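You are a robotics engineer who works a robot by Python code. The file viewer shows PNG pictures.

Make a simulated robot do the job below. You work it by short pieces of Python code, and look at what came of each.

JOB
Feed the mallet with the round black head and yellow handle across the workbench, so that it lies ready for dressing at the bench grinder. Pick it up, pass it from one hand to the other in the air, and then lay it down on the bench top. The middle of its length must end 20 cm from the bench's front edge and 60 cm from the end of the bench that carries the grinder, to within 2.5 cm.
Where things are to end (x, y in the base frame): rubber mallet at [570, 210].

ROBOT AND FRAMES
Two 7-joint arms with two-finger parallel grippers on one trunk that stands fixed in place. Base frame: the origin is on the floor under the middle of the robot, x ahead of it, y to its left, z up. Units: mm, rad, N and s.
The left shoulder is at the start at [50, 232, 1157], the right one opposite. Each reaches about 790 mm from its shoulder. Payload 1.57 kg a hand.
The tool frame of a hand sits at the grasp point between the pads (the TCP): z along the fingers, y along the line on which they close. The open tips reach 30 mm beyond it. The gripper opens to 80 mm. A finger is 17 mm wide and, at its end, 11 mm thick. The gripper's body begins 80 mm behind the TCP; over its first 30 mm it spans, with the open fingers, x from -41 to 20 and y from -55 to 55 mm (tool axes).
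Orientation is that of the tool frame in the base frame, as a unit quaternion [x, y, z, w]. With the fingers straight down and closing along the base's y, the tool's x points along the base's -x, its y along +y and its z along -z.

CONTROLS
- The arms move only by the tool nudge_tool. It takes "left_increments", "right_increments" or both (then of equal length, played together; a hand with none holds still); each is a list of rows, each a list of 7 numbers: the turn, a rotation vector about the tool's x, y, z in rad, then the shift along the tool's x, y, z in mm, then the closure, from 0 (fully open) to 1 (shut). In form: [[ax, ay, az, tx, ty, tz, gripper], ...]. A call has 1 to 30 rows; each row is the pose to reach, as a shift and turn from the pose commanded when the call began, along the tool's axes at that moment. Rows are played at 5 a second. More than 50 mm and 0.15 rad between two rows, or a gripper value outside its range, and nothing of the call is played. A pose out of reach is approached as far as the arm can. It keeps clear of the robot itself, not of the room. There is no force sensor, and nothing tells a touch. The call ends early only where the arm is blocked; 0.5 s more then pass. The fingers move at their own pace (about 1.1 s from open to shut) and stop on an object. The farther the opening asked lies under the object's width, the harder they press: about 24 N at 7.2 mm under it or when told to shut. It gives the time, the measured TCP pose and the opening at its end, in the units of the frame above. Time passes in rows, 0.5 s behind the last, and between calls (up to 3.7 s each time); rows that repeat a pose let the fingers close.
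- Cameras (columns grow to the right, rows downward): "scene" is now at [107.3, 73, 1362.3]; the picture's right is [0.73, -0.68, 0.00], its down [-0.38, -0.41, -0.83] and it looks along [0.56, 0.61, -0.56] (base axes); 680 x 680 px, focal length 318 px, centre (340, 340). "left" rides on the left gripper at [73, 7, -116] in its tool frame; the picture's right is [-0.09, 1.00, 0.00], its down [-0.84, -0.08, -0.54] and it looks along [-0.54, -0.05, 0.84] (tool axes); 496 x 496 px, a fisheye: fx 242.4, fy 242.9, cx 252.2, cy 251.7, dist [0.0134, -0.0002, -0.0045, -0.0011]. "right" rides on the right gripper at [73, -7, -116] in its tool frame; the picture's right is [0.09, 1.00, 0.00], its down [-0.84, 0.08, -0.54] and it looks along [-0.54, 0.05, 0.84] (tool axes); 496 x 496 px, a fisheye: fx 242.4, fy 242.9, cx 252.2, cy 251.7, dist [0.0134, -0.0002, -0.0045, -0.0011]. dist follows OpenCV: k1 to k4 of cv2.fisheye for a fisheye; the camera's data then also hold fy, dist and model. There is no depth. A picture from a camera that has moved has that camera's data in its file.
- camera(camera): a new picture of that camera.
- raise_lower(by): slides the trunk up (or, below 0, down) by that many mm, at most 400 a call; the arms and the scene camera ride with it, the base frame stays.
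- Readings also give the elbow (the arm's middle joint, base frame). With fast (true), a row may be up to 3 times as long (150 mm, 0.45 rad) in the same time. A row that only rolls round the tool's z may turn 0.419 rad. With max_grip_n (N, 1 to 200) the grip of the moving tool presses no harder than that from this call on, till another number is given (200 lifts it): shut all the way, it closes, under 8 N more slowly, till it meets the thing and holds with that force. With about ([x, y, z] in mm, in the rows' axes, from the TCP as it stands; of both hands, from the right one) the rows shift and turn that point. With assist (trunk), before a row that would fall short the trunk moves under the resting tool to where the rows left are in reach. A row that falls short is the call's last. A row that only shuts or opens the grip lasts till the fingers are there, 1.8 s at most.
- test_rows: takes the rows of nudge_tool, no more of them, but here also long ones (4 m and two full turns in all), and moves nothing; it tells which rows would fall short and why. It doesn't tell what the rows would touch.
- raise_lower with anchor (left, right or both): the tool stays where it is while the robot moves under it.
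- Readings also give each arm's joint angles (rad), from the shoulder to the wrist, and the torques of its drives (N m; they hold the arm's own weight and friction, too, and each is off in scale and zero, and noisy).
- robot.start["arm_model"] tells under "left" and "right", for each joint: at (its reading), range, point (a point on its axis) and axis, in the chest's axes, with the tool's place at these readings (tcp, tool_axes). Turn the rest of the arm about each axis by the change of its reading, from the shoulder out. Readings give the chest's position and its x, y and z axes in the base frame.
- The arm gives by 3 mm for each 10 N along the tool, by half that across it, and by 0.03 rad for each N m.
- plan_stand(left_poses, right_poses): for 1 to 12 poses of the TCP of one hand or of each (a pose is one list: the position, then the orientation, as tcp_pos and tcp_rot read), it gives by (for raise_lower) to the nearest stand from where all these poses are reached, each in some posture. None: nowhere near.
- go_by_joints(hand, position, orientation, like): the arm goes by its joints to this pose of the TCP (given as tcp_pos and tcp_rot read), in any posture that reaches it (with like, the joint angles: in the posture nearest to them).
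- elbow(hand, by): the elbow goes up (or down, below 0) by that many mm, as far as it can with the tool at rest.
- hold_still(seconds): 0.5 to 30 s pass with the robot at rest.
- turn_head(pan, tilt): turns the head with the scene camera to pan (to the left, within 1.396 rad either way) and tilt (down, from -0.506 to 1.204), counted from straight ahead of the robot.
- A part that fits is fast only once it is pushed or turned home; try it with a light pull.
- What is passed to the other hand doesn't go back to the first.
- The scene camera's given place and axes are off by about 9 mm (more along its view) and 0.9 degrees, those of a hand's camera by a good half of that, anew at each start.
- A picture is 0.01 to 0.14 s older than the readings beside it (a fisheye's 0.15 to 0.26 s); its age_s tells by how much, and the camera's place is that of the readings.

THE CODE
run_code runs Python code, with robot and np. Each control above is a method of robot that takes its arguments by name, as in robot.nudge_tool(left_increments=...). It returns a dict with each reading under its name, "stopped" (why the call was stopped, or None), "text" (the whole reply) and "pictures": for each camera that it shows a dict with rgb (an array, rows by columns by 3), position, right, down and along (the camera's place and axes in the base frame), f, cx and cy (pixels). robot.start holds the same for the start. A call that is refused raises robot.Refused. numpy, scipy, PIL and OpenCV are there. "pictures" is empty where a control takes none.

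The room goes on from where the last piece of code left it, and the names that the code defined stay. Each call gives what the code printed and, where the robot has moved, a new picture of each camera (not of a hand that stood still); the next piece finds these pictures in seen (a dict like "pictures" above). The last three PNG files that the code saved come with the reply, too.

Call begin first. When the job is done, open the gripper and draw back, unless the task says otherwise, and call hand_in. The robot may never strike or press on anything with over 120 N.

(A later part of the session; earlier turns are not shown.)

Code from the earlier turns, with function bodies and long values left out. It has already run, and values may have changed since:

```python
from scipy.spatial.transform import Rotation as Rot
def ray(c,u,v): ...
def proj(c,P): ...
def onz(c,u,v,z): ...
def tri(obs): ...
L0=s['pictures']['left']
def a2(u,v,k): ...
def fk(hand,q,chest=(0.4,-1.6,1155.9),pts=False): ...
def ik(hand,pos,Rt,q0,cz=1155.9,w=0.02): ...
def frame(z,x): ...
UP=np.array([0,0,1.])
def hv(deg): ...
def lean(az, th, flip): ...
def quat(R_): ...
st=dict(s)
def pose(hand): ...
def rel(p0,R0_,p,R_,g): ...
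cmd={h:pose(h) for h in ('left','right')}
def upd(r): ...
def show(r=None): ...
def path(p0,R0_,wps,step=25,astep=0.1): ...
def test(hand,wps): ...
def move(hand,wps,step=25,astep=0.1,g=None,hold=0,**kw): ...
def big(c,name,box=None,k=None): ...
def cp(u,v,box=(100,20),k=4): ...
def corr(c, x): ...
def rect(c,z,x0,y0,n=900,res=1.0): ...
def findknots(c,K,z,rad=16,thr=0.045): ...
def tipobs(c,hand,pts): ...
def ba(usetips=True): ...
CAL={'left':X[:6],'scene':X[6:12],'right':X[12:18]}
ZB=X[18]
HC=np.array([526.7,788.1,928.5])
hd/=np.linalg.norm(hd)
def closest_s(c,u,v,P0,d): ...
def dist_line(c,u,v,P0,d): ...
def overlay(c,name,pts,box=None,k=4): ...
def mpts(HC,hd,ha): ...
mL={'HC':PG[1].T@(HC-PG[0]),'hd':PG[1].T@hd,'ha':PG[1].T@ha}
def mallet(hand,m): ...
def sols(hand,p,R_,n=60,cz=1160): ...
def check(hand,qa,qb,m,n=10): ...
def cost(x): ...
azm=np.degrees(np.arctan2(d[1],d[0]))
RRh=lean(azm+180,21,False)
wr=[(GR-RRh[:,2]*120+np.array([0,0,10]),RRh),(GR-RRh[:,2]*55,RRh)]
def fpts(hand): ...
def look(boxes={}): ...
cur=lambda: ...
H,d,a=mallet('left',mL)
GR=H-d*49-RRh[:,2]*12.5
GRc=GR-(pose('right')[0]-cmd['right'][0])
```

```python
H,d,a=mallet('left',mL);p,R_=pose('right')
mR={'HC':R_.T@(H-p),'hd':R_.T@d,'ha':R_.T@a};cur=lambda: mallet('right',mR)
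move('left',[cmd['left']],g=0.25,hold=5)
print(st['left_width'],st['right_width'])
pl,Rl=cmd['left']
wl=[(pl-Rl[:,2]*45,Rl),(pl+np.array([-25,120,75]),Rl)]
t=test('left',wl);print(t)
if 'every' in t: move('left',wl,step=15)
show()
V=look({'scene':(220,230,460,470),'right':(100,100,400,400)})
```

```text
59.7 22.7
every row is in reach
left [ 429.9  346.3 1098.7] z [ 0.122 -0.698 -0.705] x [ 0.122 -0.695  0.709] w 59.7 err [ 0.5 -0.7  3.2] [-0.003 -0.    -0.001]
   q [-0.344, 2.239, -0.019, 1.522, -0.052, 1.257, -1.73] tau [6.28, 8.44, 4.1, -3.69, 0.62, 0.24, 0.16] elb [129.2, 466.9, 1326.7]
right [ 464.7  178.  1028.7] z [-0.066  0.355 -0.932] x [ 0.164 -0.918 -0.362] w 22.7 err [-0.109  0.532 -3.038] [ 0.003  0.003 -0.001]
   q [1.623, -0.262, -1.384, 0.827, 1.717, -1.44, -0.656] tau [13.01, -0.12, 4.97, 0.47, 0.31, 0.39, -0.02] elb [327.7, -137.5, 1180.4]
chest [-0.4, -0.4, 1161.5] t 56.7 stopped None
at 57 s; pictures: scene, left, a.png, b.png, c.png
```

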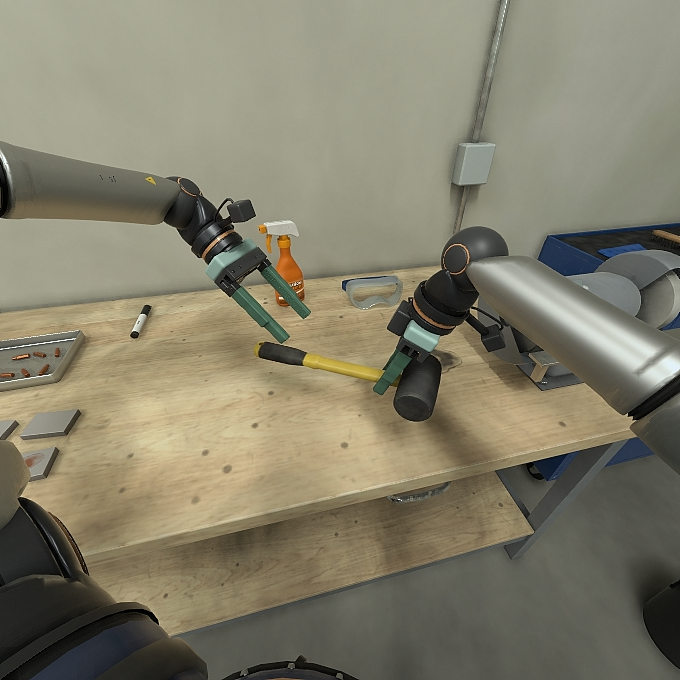

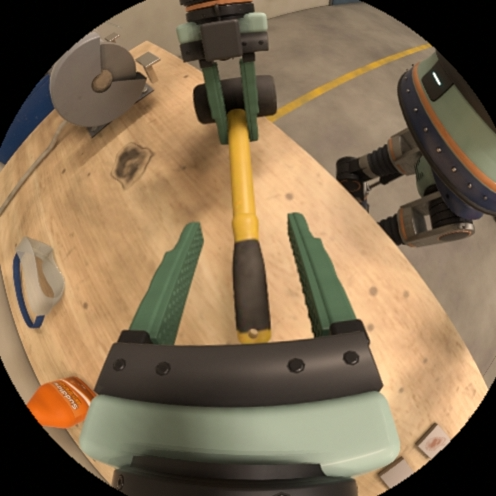

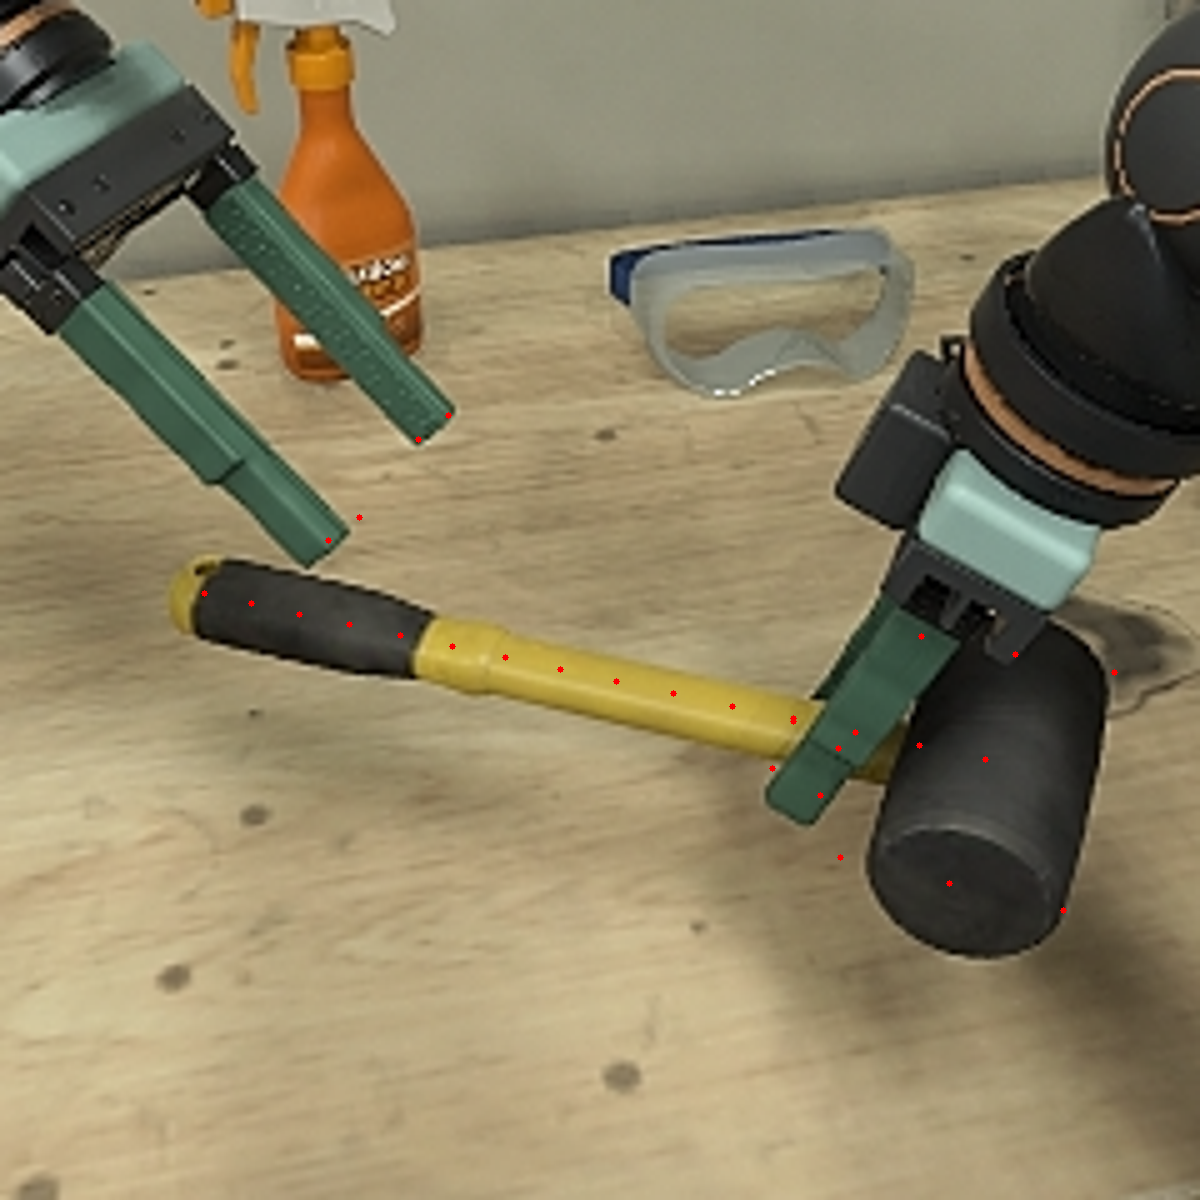

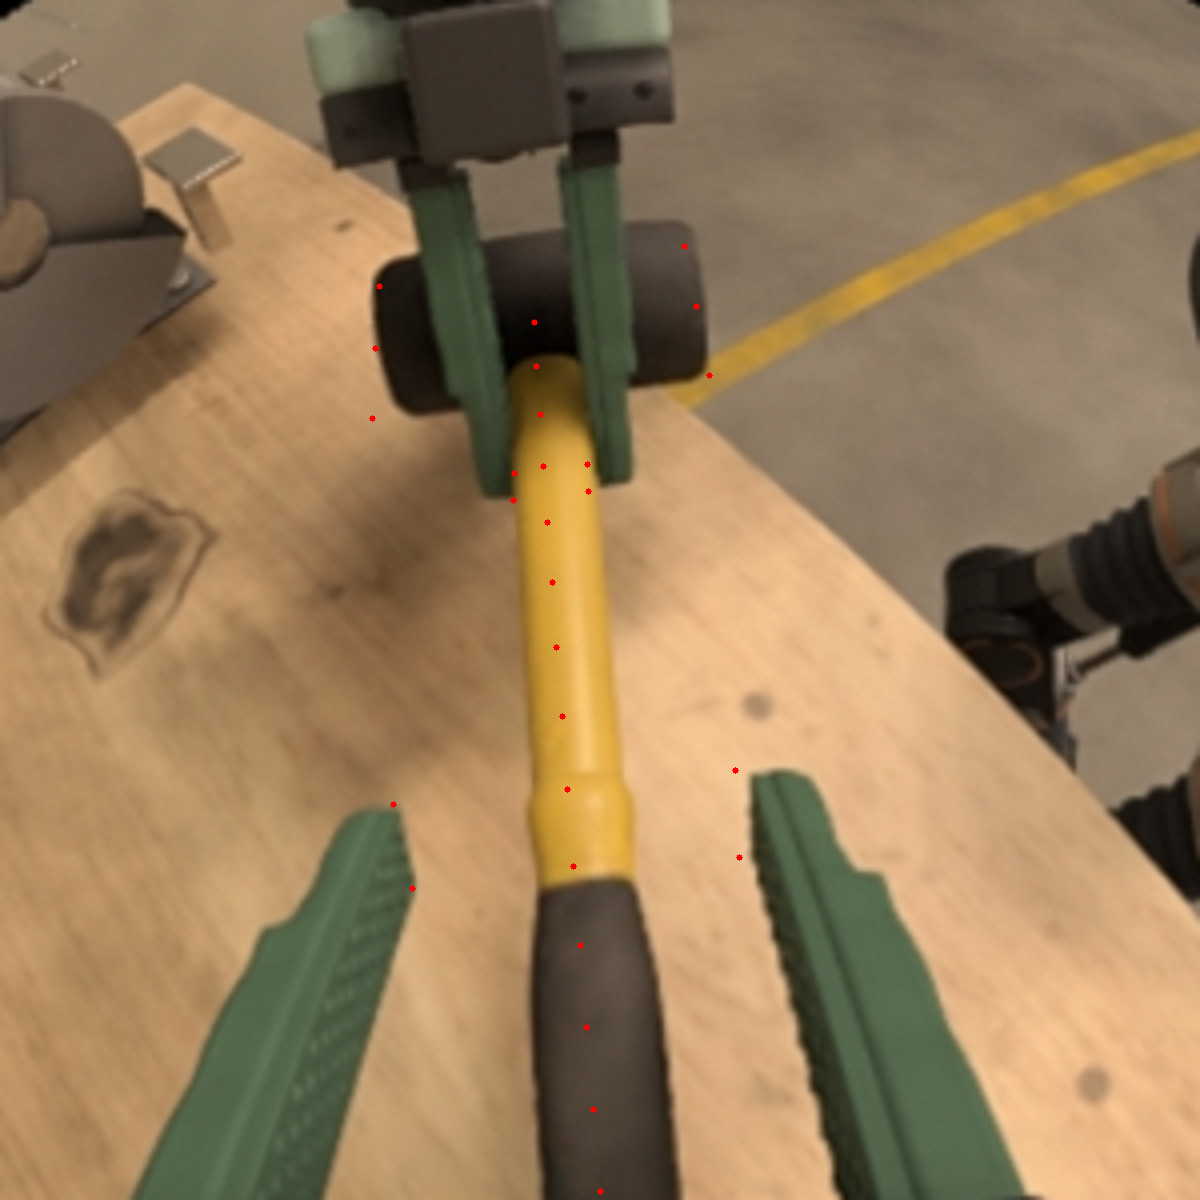

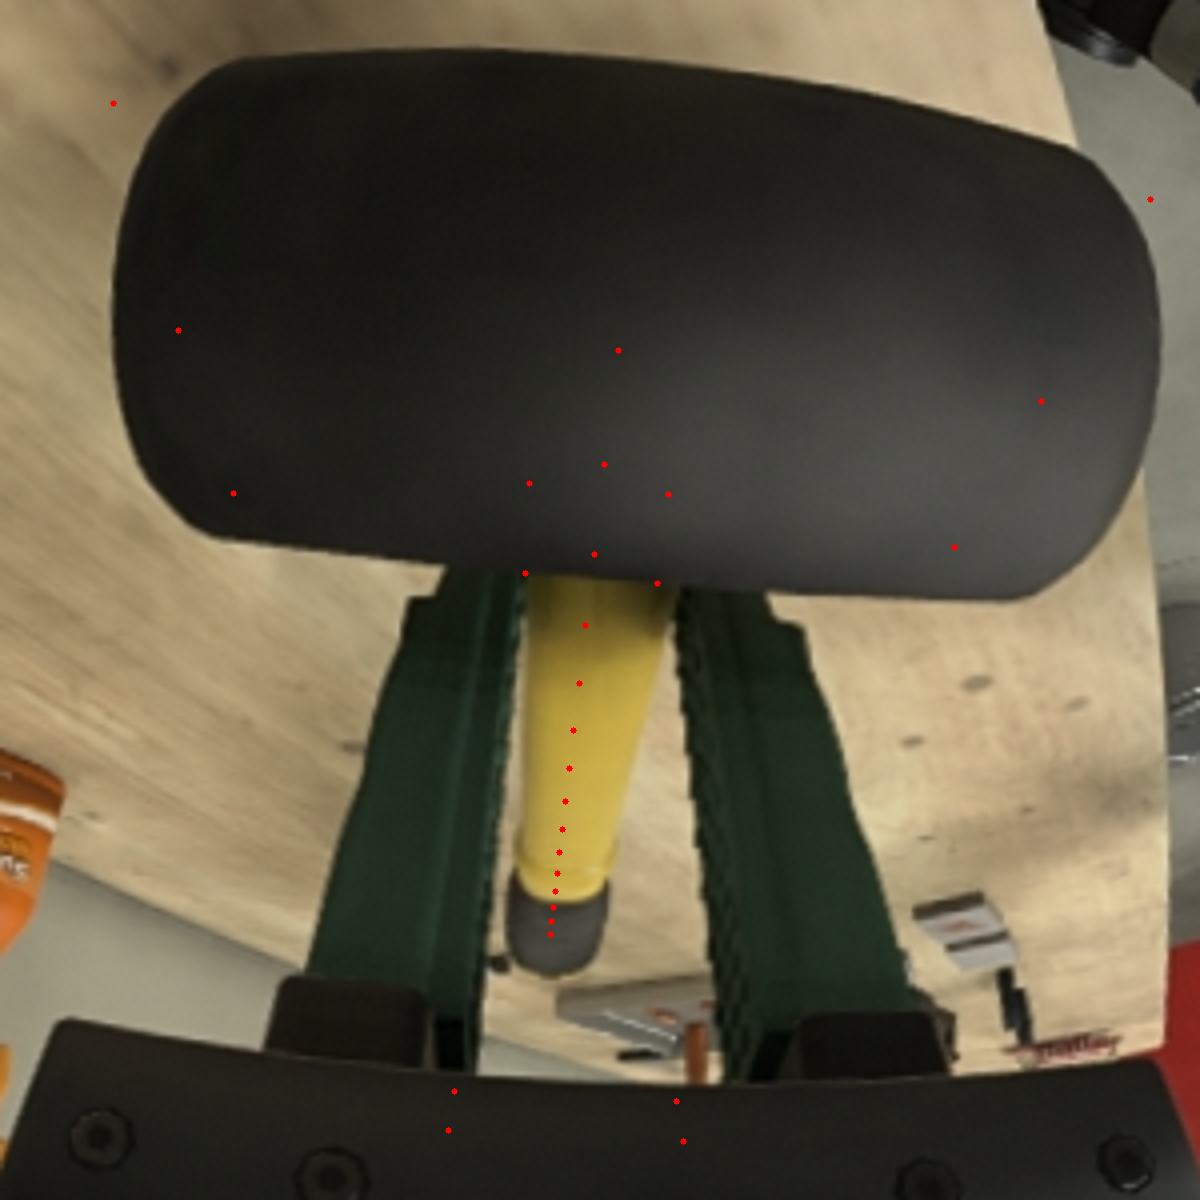

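```python
cl=V['left']
cor=onz(cl,*cp(188,83),ZB);e1=onz(cl,*cp(900,558),ZB);e2=onz(cl,*cp(1199,915),ZB)
cor0=onz(corr(L0,CAL['left']),*a2(134,845,2.5),ZB)
print(cor,cor0,e1,e2)
u=(e2-cor0);u/=np.linalg.norm(u);v=np.array([u[1],-u[0],0]);print(u,v,'goal by words',cor+600*u+200*v,cor0+600*u+200*v)
H,d,a=cur();p,R_=pose('right')
AZF=-135
df=hv(AZF)*np.sqrt(1-hd[2]**2)+UP*hd[2];af=np.cross(df,UP);af/=np.linalg.norm(af)
Mt=np.stack([mR['hd'],mR['ha'],np.cross(mR['hd'],mR['ha'])],1);Mw=np.stack([df,af,np.cross(df,af)],1)
RF=Rot.from_matrix(Mw@Mt.T).as_matrix()
HF=np.array([570,210,0.])+df*132.5;HF[2]=HC[2]
PF=HF-RF@mR['HC'];print(PF,RF[:,2],'tip z',(PF+RF@[8.5,0,30])[2],(PF+RF@[-8.5,0,30])[2])
wr=[(PF+[0,0,85],RF),(PF+[0,0,27],RF)]
t=test('right',wr+[(PF,RF)]);print(t)
if 'every' in t: move('right',wr,step=12,astep=0.06,hold=2)
show();H,d,a=cur();print('head',H,'mid',H-132.5*d,d,a)
V=look({'scene':(280,260,520,500),'left':(50,20,350,320),'right':(100,100,400,400)})
```

```text
[ 843.896 -356.22   897.061] [ 846.452 -352.329  897.061] [333.889 135.421 897.061] [209.112 279.262 897.061]
[-0.71   0.704  0.   ] [0.704 0.71  0.   ] goal by words [558.493 208.178 897.061] [561.049 212.069 897.061]
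[506.901 147.711 937.499] [ 0.25   0.252 -0.935] tip z 906.4370308101072 912.4780654507771
every row is in reach
left [ 430.4  346.4 1098.3] z [ 0.121 -0.7   -0.704] x [ 0.122 -0.694  0.71 ] w 59.7 err [ 1.  -0.6  2.8] [-0.004  0.001 -0.002]
   q [-0.346, 2.239, -0.017, 1.52, -0.051, 1.26, -1.728] tau [6.71, 8.38, 4.07, -3.24, 0.63, 0.18, 0.19] elb [128.6, 462.1, 1325.3]
right [506.3 147.6 964.7] z [ 0.249  0.257 -0.934] x [-0.659 -0.662 -0.358] w 22.7 err [-0.601 -0.111  0.201] [0.004 0.001 0.004]
   q [1.571, -0.152, -1.573, 1.072, 1.414, -1.236, 0.461] tau [13.02, -0.69, 5.78, -0.03, -0.14, 0.39, -0.03] elb [335.2, -166.8, 1159.3]
chest [0.2, 1.2, 1160.4] t 62.2 stopped None
head [476.07  116.38  955.596] mid [569.155 210.197 946.11 ] [-0.703 -0.708  0.072] [-0.71   0.705  0.004]
at 62 s; pictures: scene, right, a.png, b.png, c.png
```

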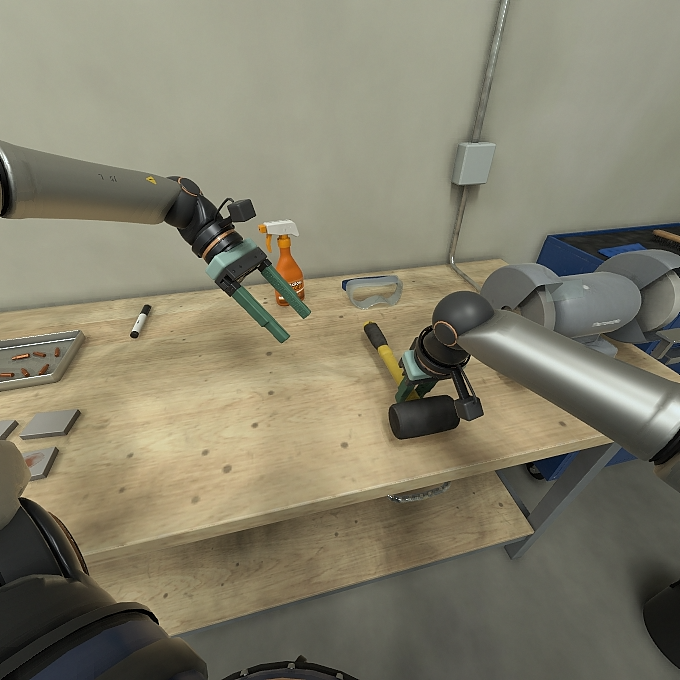

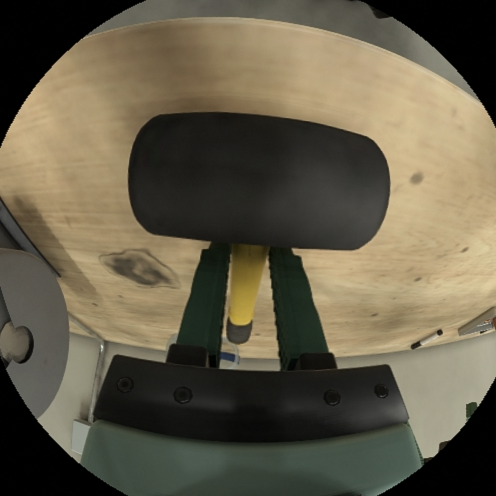

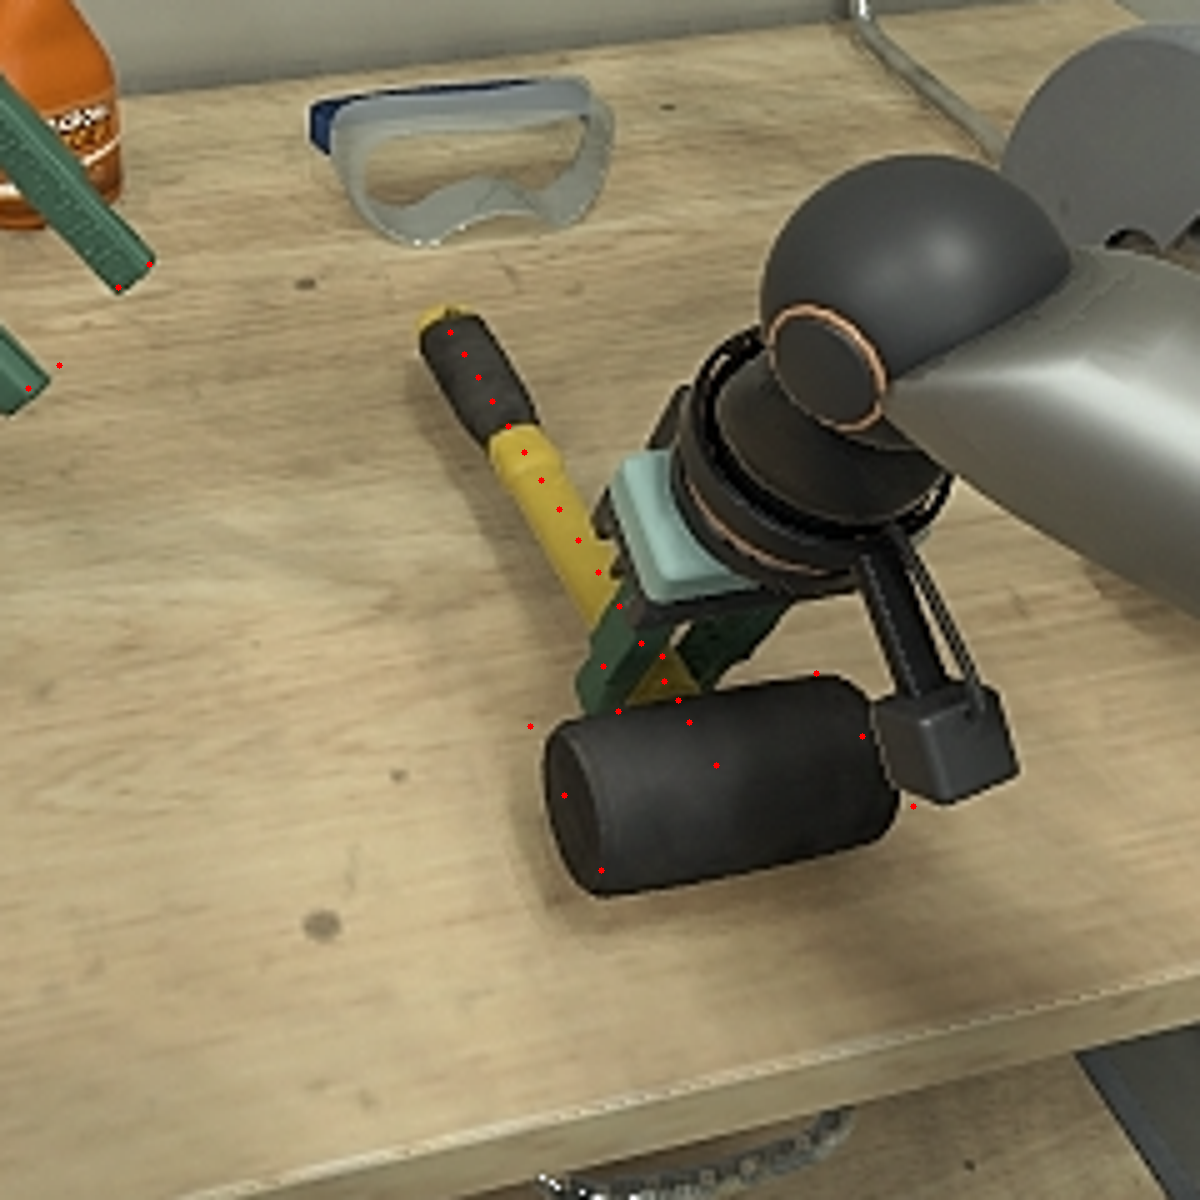

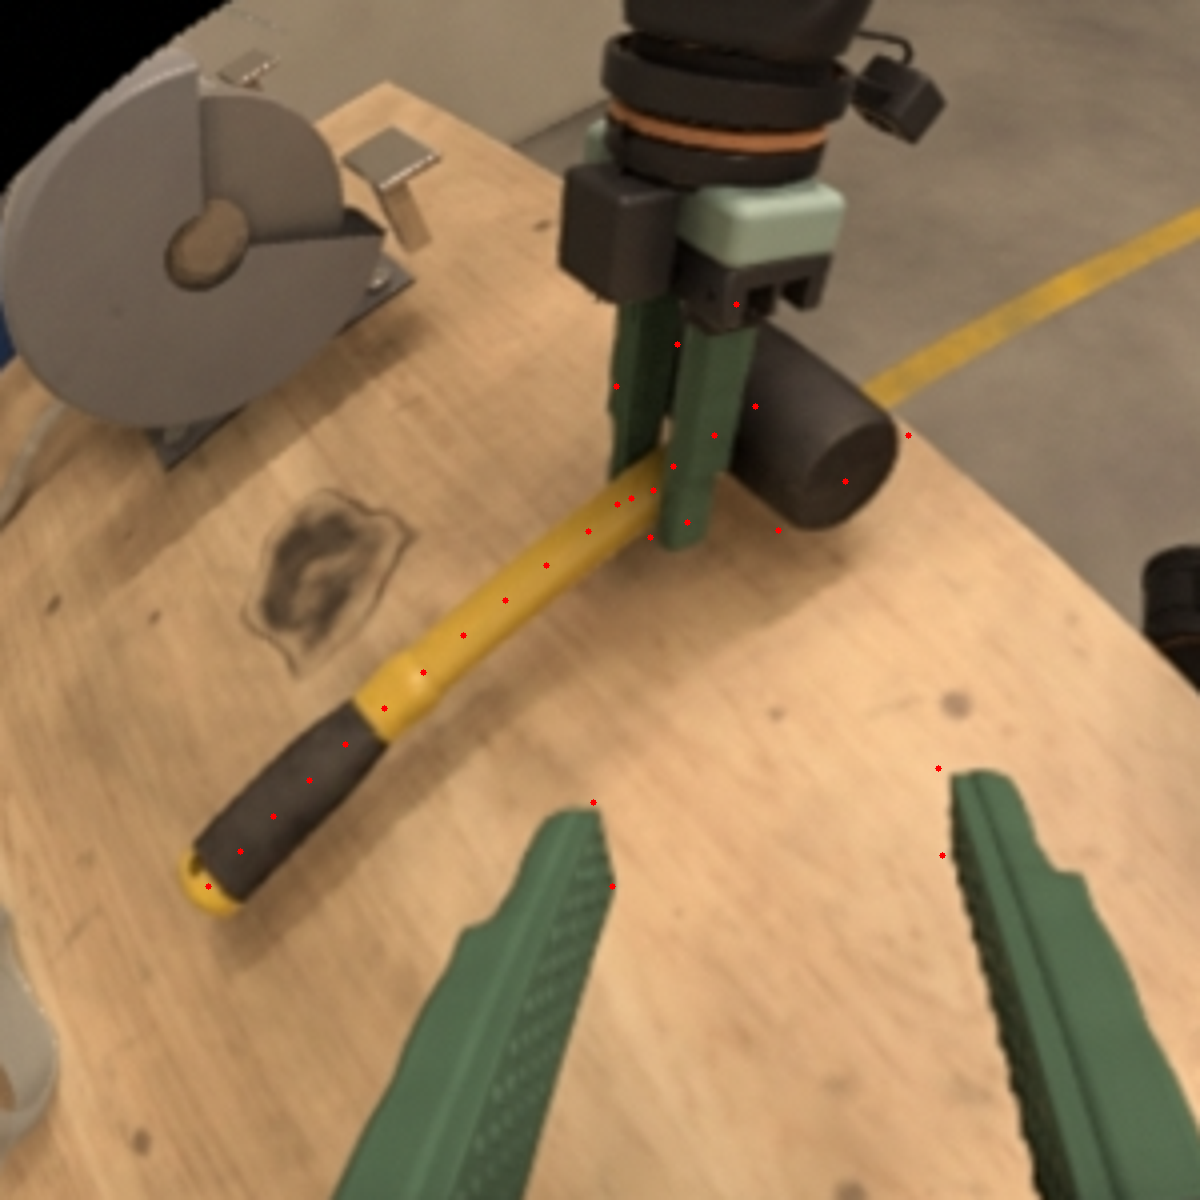

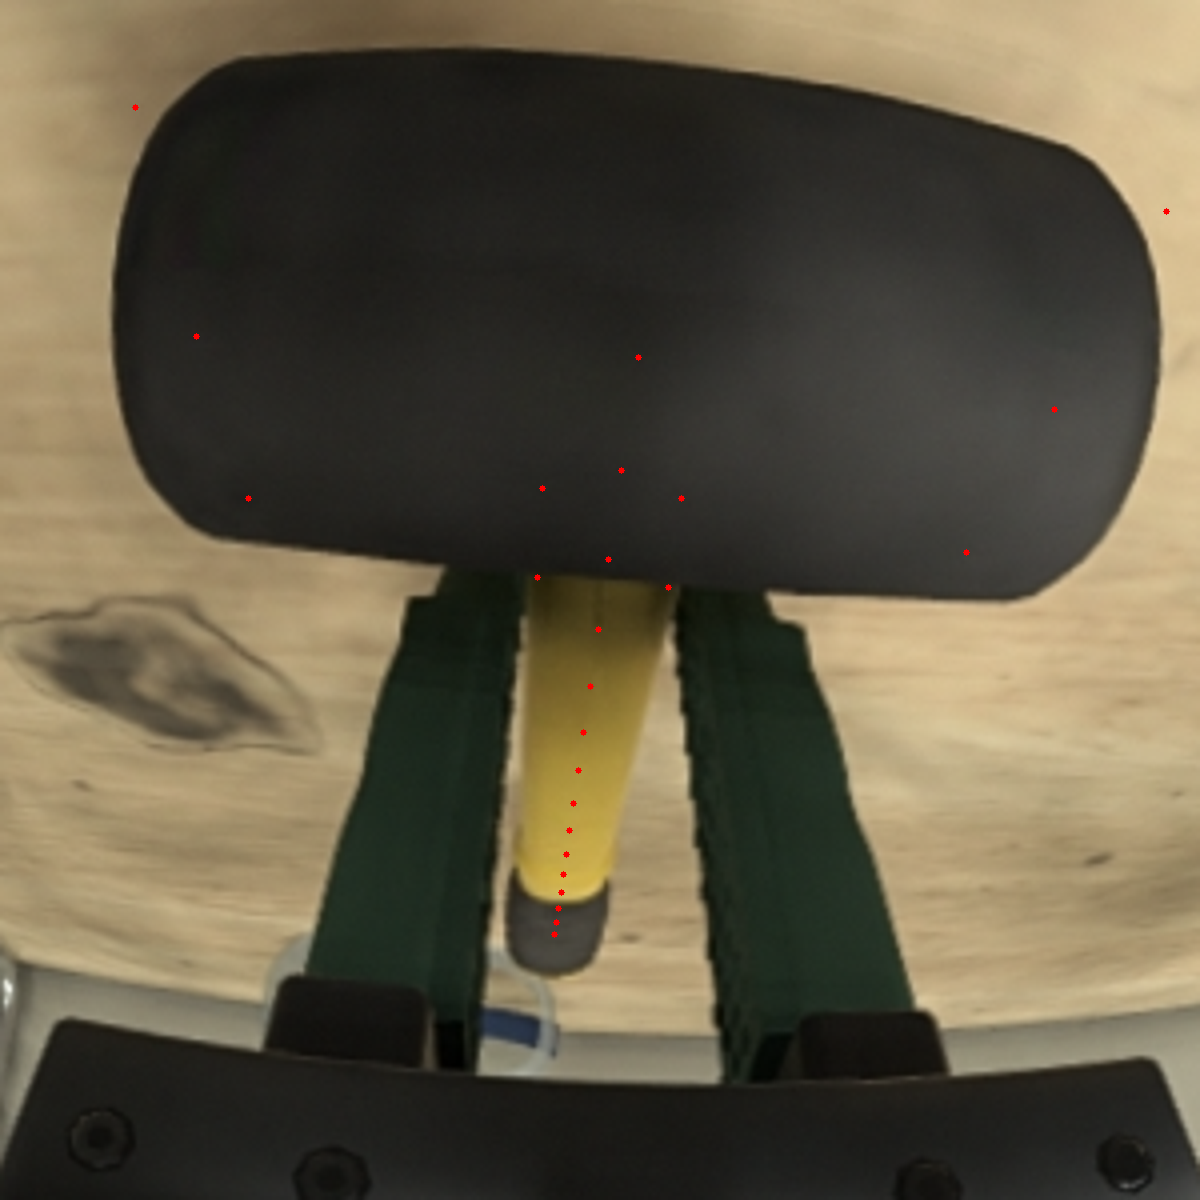

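```python
PF2=PF+np.array([-2.5,0,0])
for dz in (10,5,2.5,0.5,-1.5,-3):
    move('right',[(PF2+[0,0,dz],RF)],step=4,hold=1)
    H,d,a=cur();print(dz,pose('right')[0]-PF2,H[2].round(1),d[2].round(4),st['right_joint torques'])
    if dz<3 and st['right_joint torques'][0]<9.5: break
V=look({'scene':(280,260,520,500),'left':(50,20,350,320),'right':(100,100,400,400)})
```

```text
10 [-0.901 -0.811  7.301] 935.7 0.0716 [15.39, -0.79, 6.73, 0.21, -0.33, 0.68, 0.03]
5 [1.499 0.389 3.201] 931.6 0.0706 [12.38, -1.01, 5.77, 0.1, -0.16, 0.51, -0.05]
2.5 [ 0.399 -0.511  0.501] 928.9 0.0706 [12.43, -0.85, 5.73, 0.52, -0.21, 0.52, -0.02]
0.5 [ 0.799 -0.311  0.001] 928.5 0.0745 [10.0, -1.01, 4.3, 0.34, -0.06, 0.1, -0.09]
-1.5 [-0.501  1.189  0.201] 928.9 0.0775 [9.65, -1.16, 3.27, 0.44, 0.12, -0.03, 0.09]
-3 [-0.501  1.189  0.201] 928.8 0.0767 [7.85, -0.9, 2.75, 0.97, 0.16, -0.04, 0.13]
at 70 s; pictures: scene, right, a.png, b.png, c.png
```

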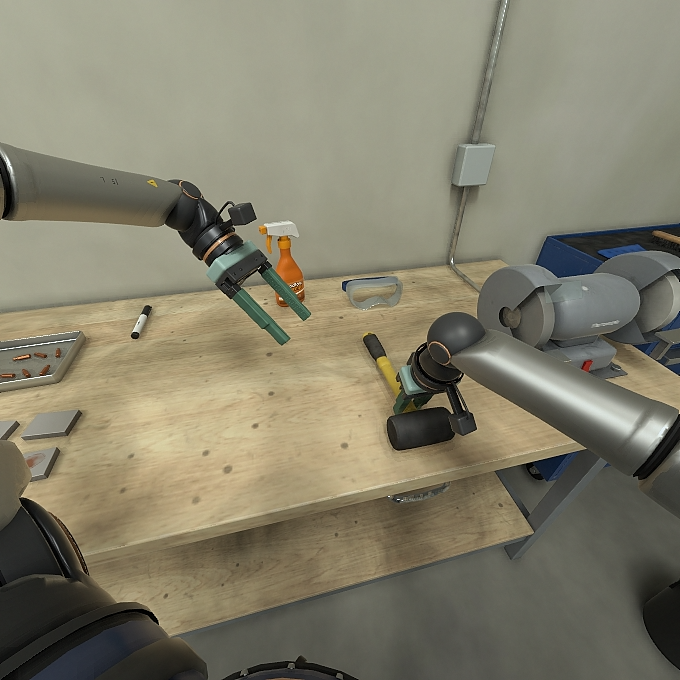

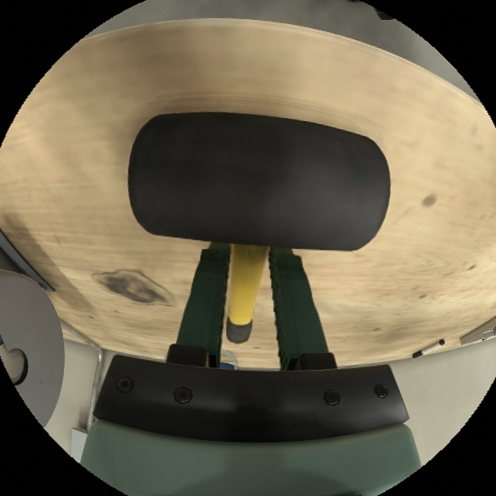

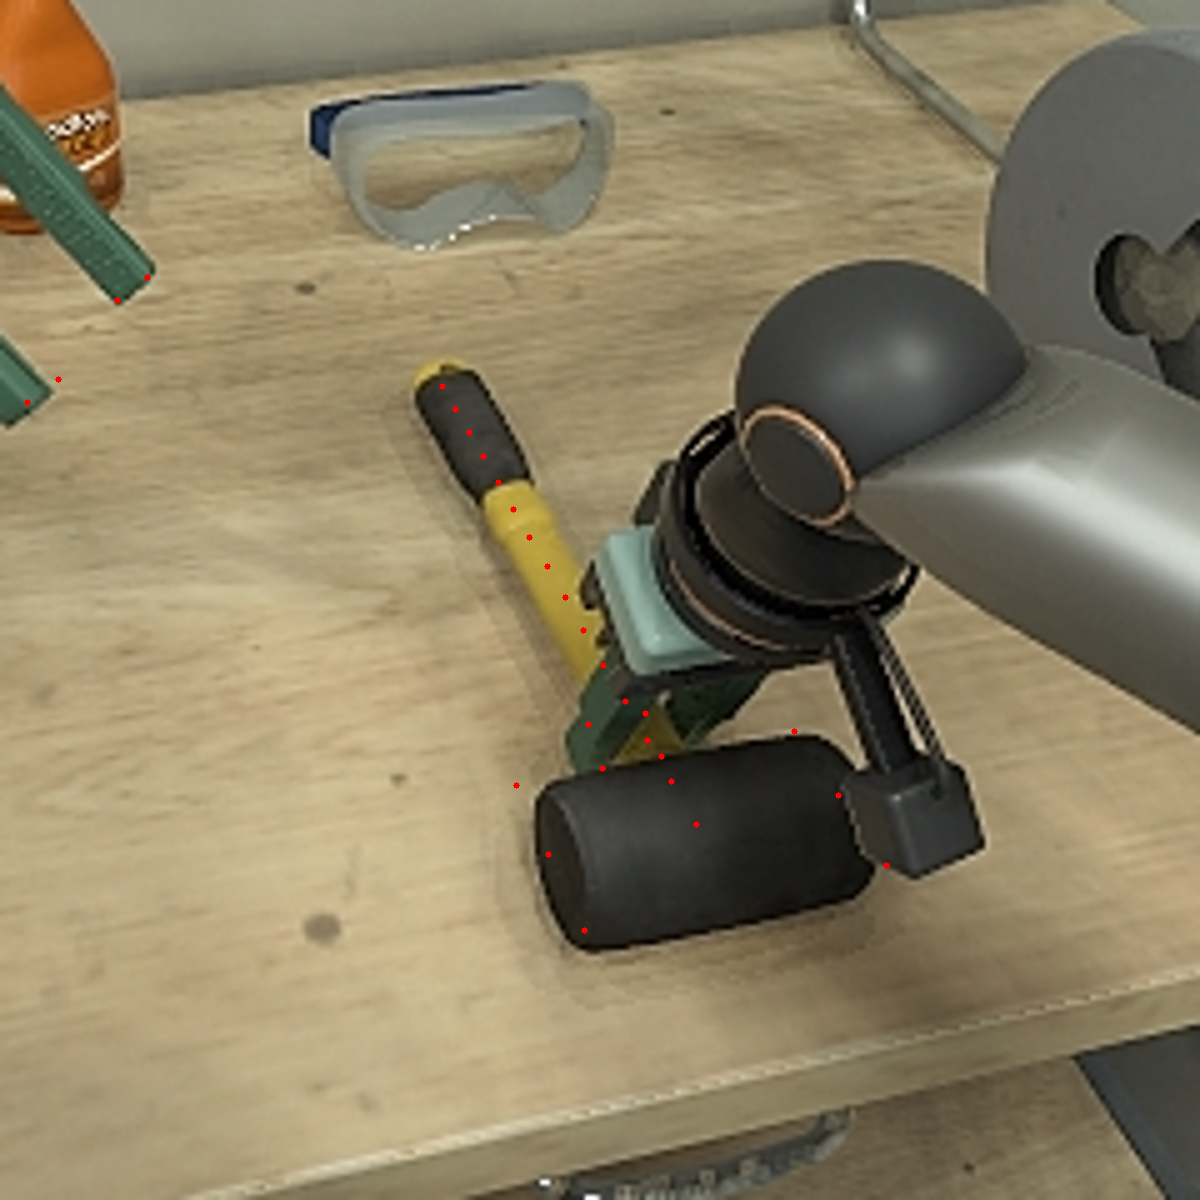

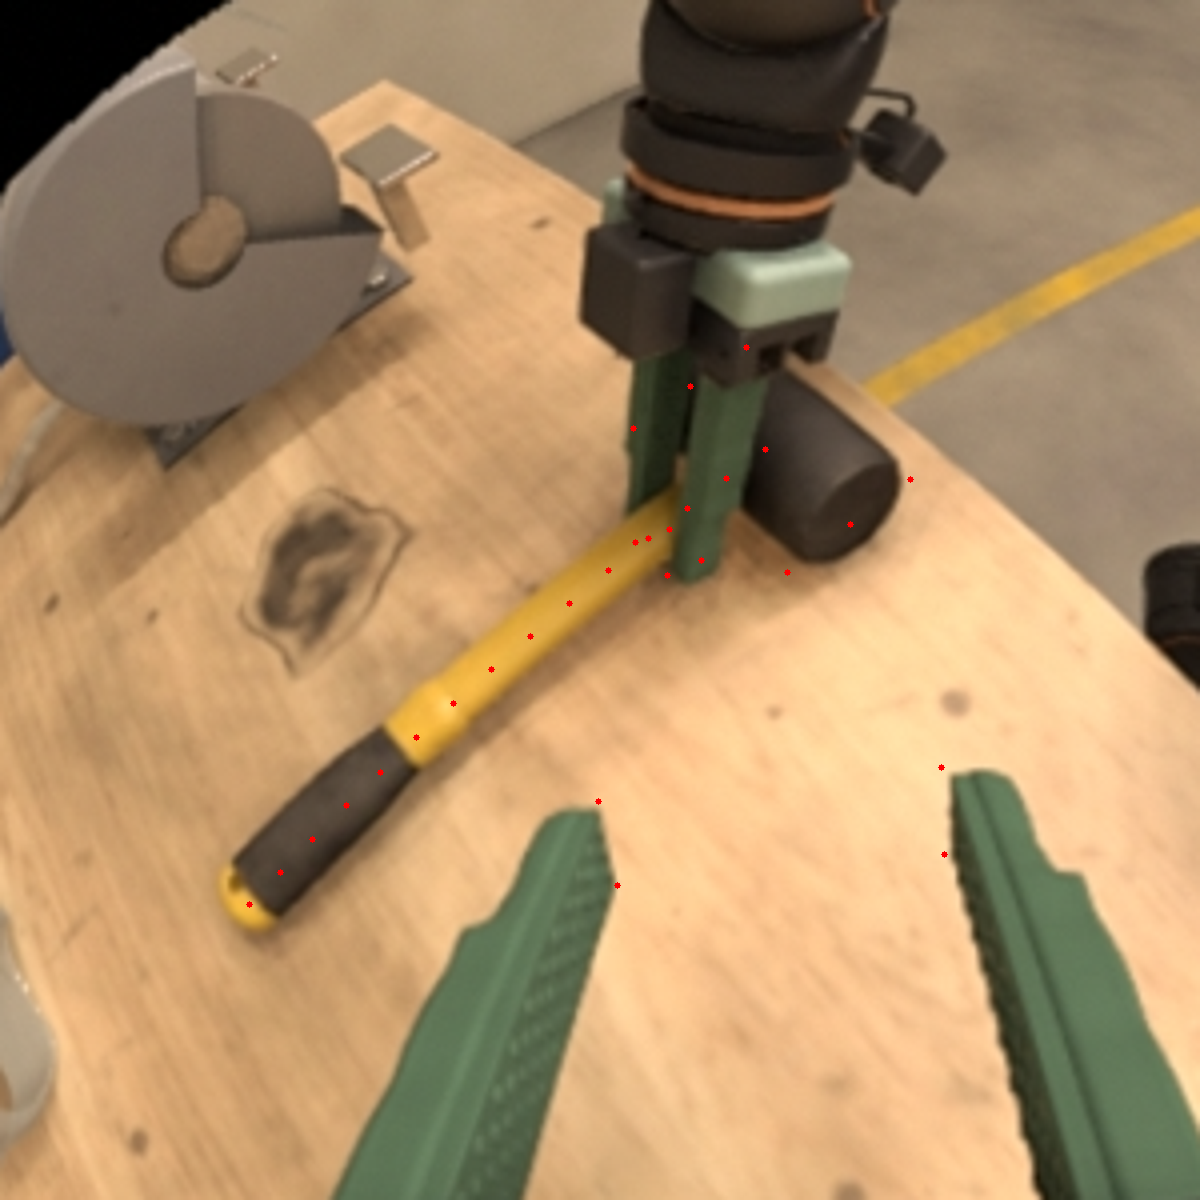

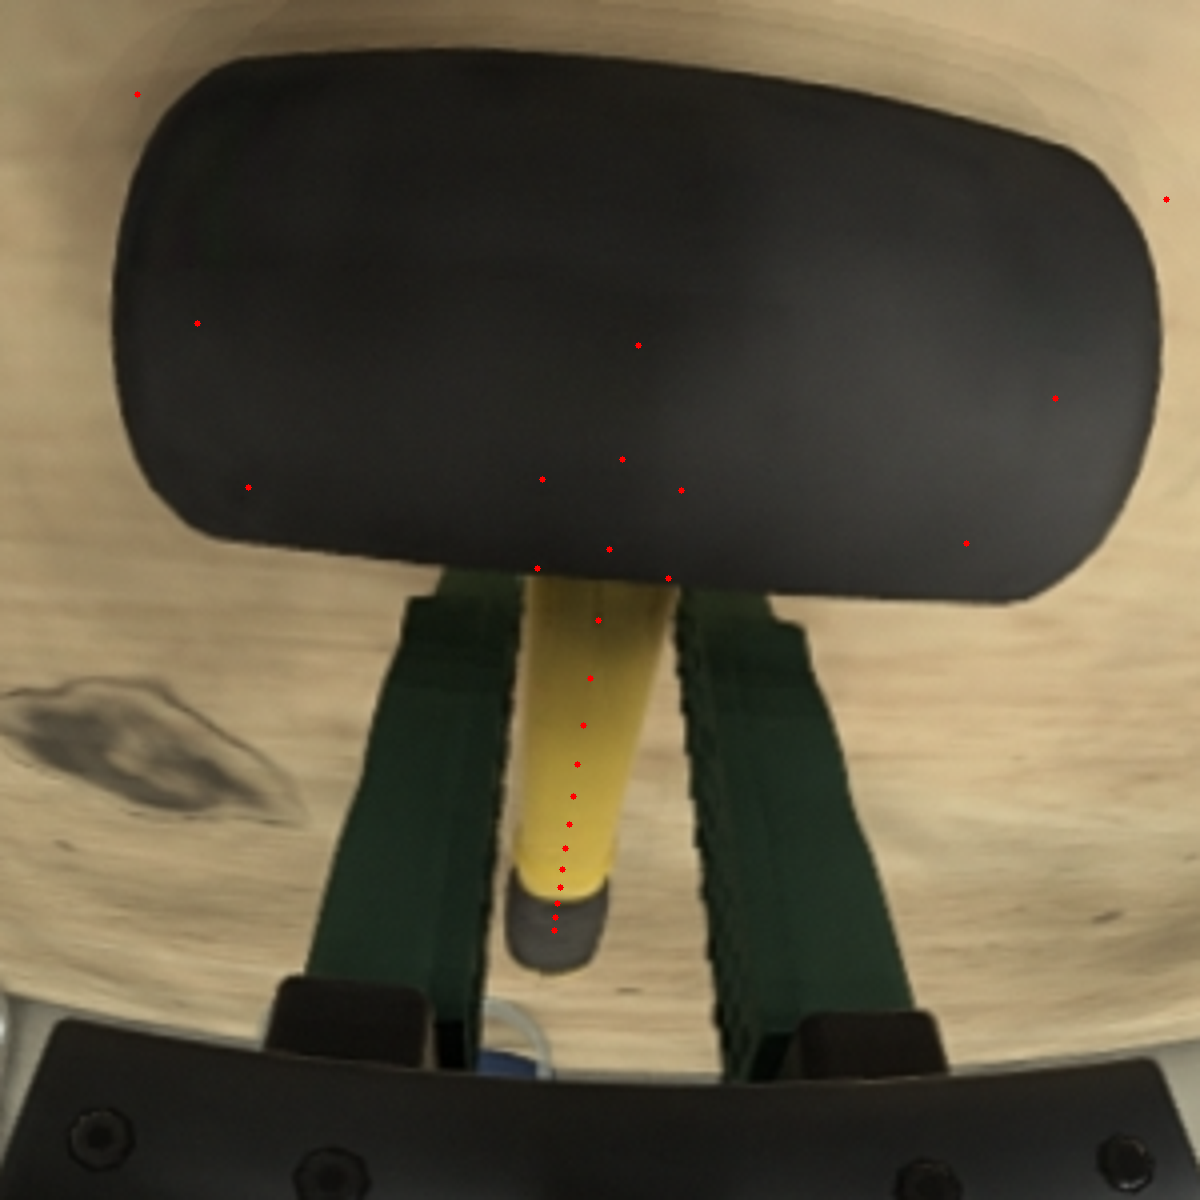

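```python
move('right',[(PF2+[0,0,0],RF)],hold=1)
MF=cur();cur=lambda: MF
move('right',[cmd['right']],g=0.25,hold=5);print(st['right_width'])
wr=[(PF2-RF[:,2]*70+np.array([0,0,5]),RF),(PF2+np.array([-45,-60,170]),RF)]
t=test('right',wr);print(t)
if 'every' in t: move('right',wr,step=12,hold=1)
move('right',[cmd['right']],g=0.0,hold=3);move('left',[cmd['left']],g=0.0,hold=3)
upd(robot.hold_still(seconds=2));show()
V=look({'scene':(280,260,520,500),'left':(50,20,350,320),'right':(100,60,400,360)})
```

```text
59.7
every row is in reach
left [ 428.9  346.4 1096.2] z [ 0.12  -0.7   -0.704] x [ 0.119 -0.694  0.71 ] w 79.9 err [-0.5 -0.6  0.7] [-0.004 -0.    -0.004]
   q [-0.354, 2.234, -0.017, 1.524, -0.054, 1.25, -1.735] tau [6.7, 8.46, 4.18, -3.42, 0.62, 0.17, 0.17] elb [134.0, 463.0, 1327.3]
right [ 458.5   87.4 1108.3] z [ 0.248  0.254 -0.935] x [-0.661 -0.661 -0.355] w 79.9 err [-0.901 -0.311  0.801] [0.002 0.002 0.001]
   q [1.798, 0.073, -1.382, 1.414, 1.569, -1.499, 0.585] tau [10.24, 0.39, 4.94, -1.25, -0.11, 0.19, -0.02] elb [339.7, -232.2, 1235.1]
chest [-0.2, -0.1, 1164.0] t 80.9 stopped None
at 81 s; pictures: scene, right, left, a.png, b.png, c.png
```

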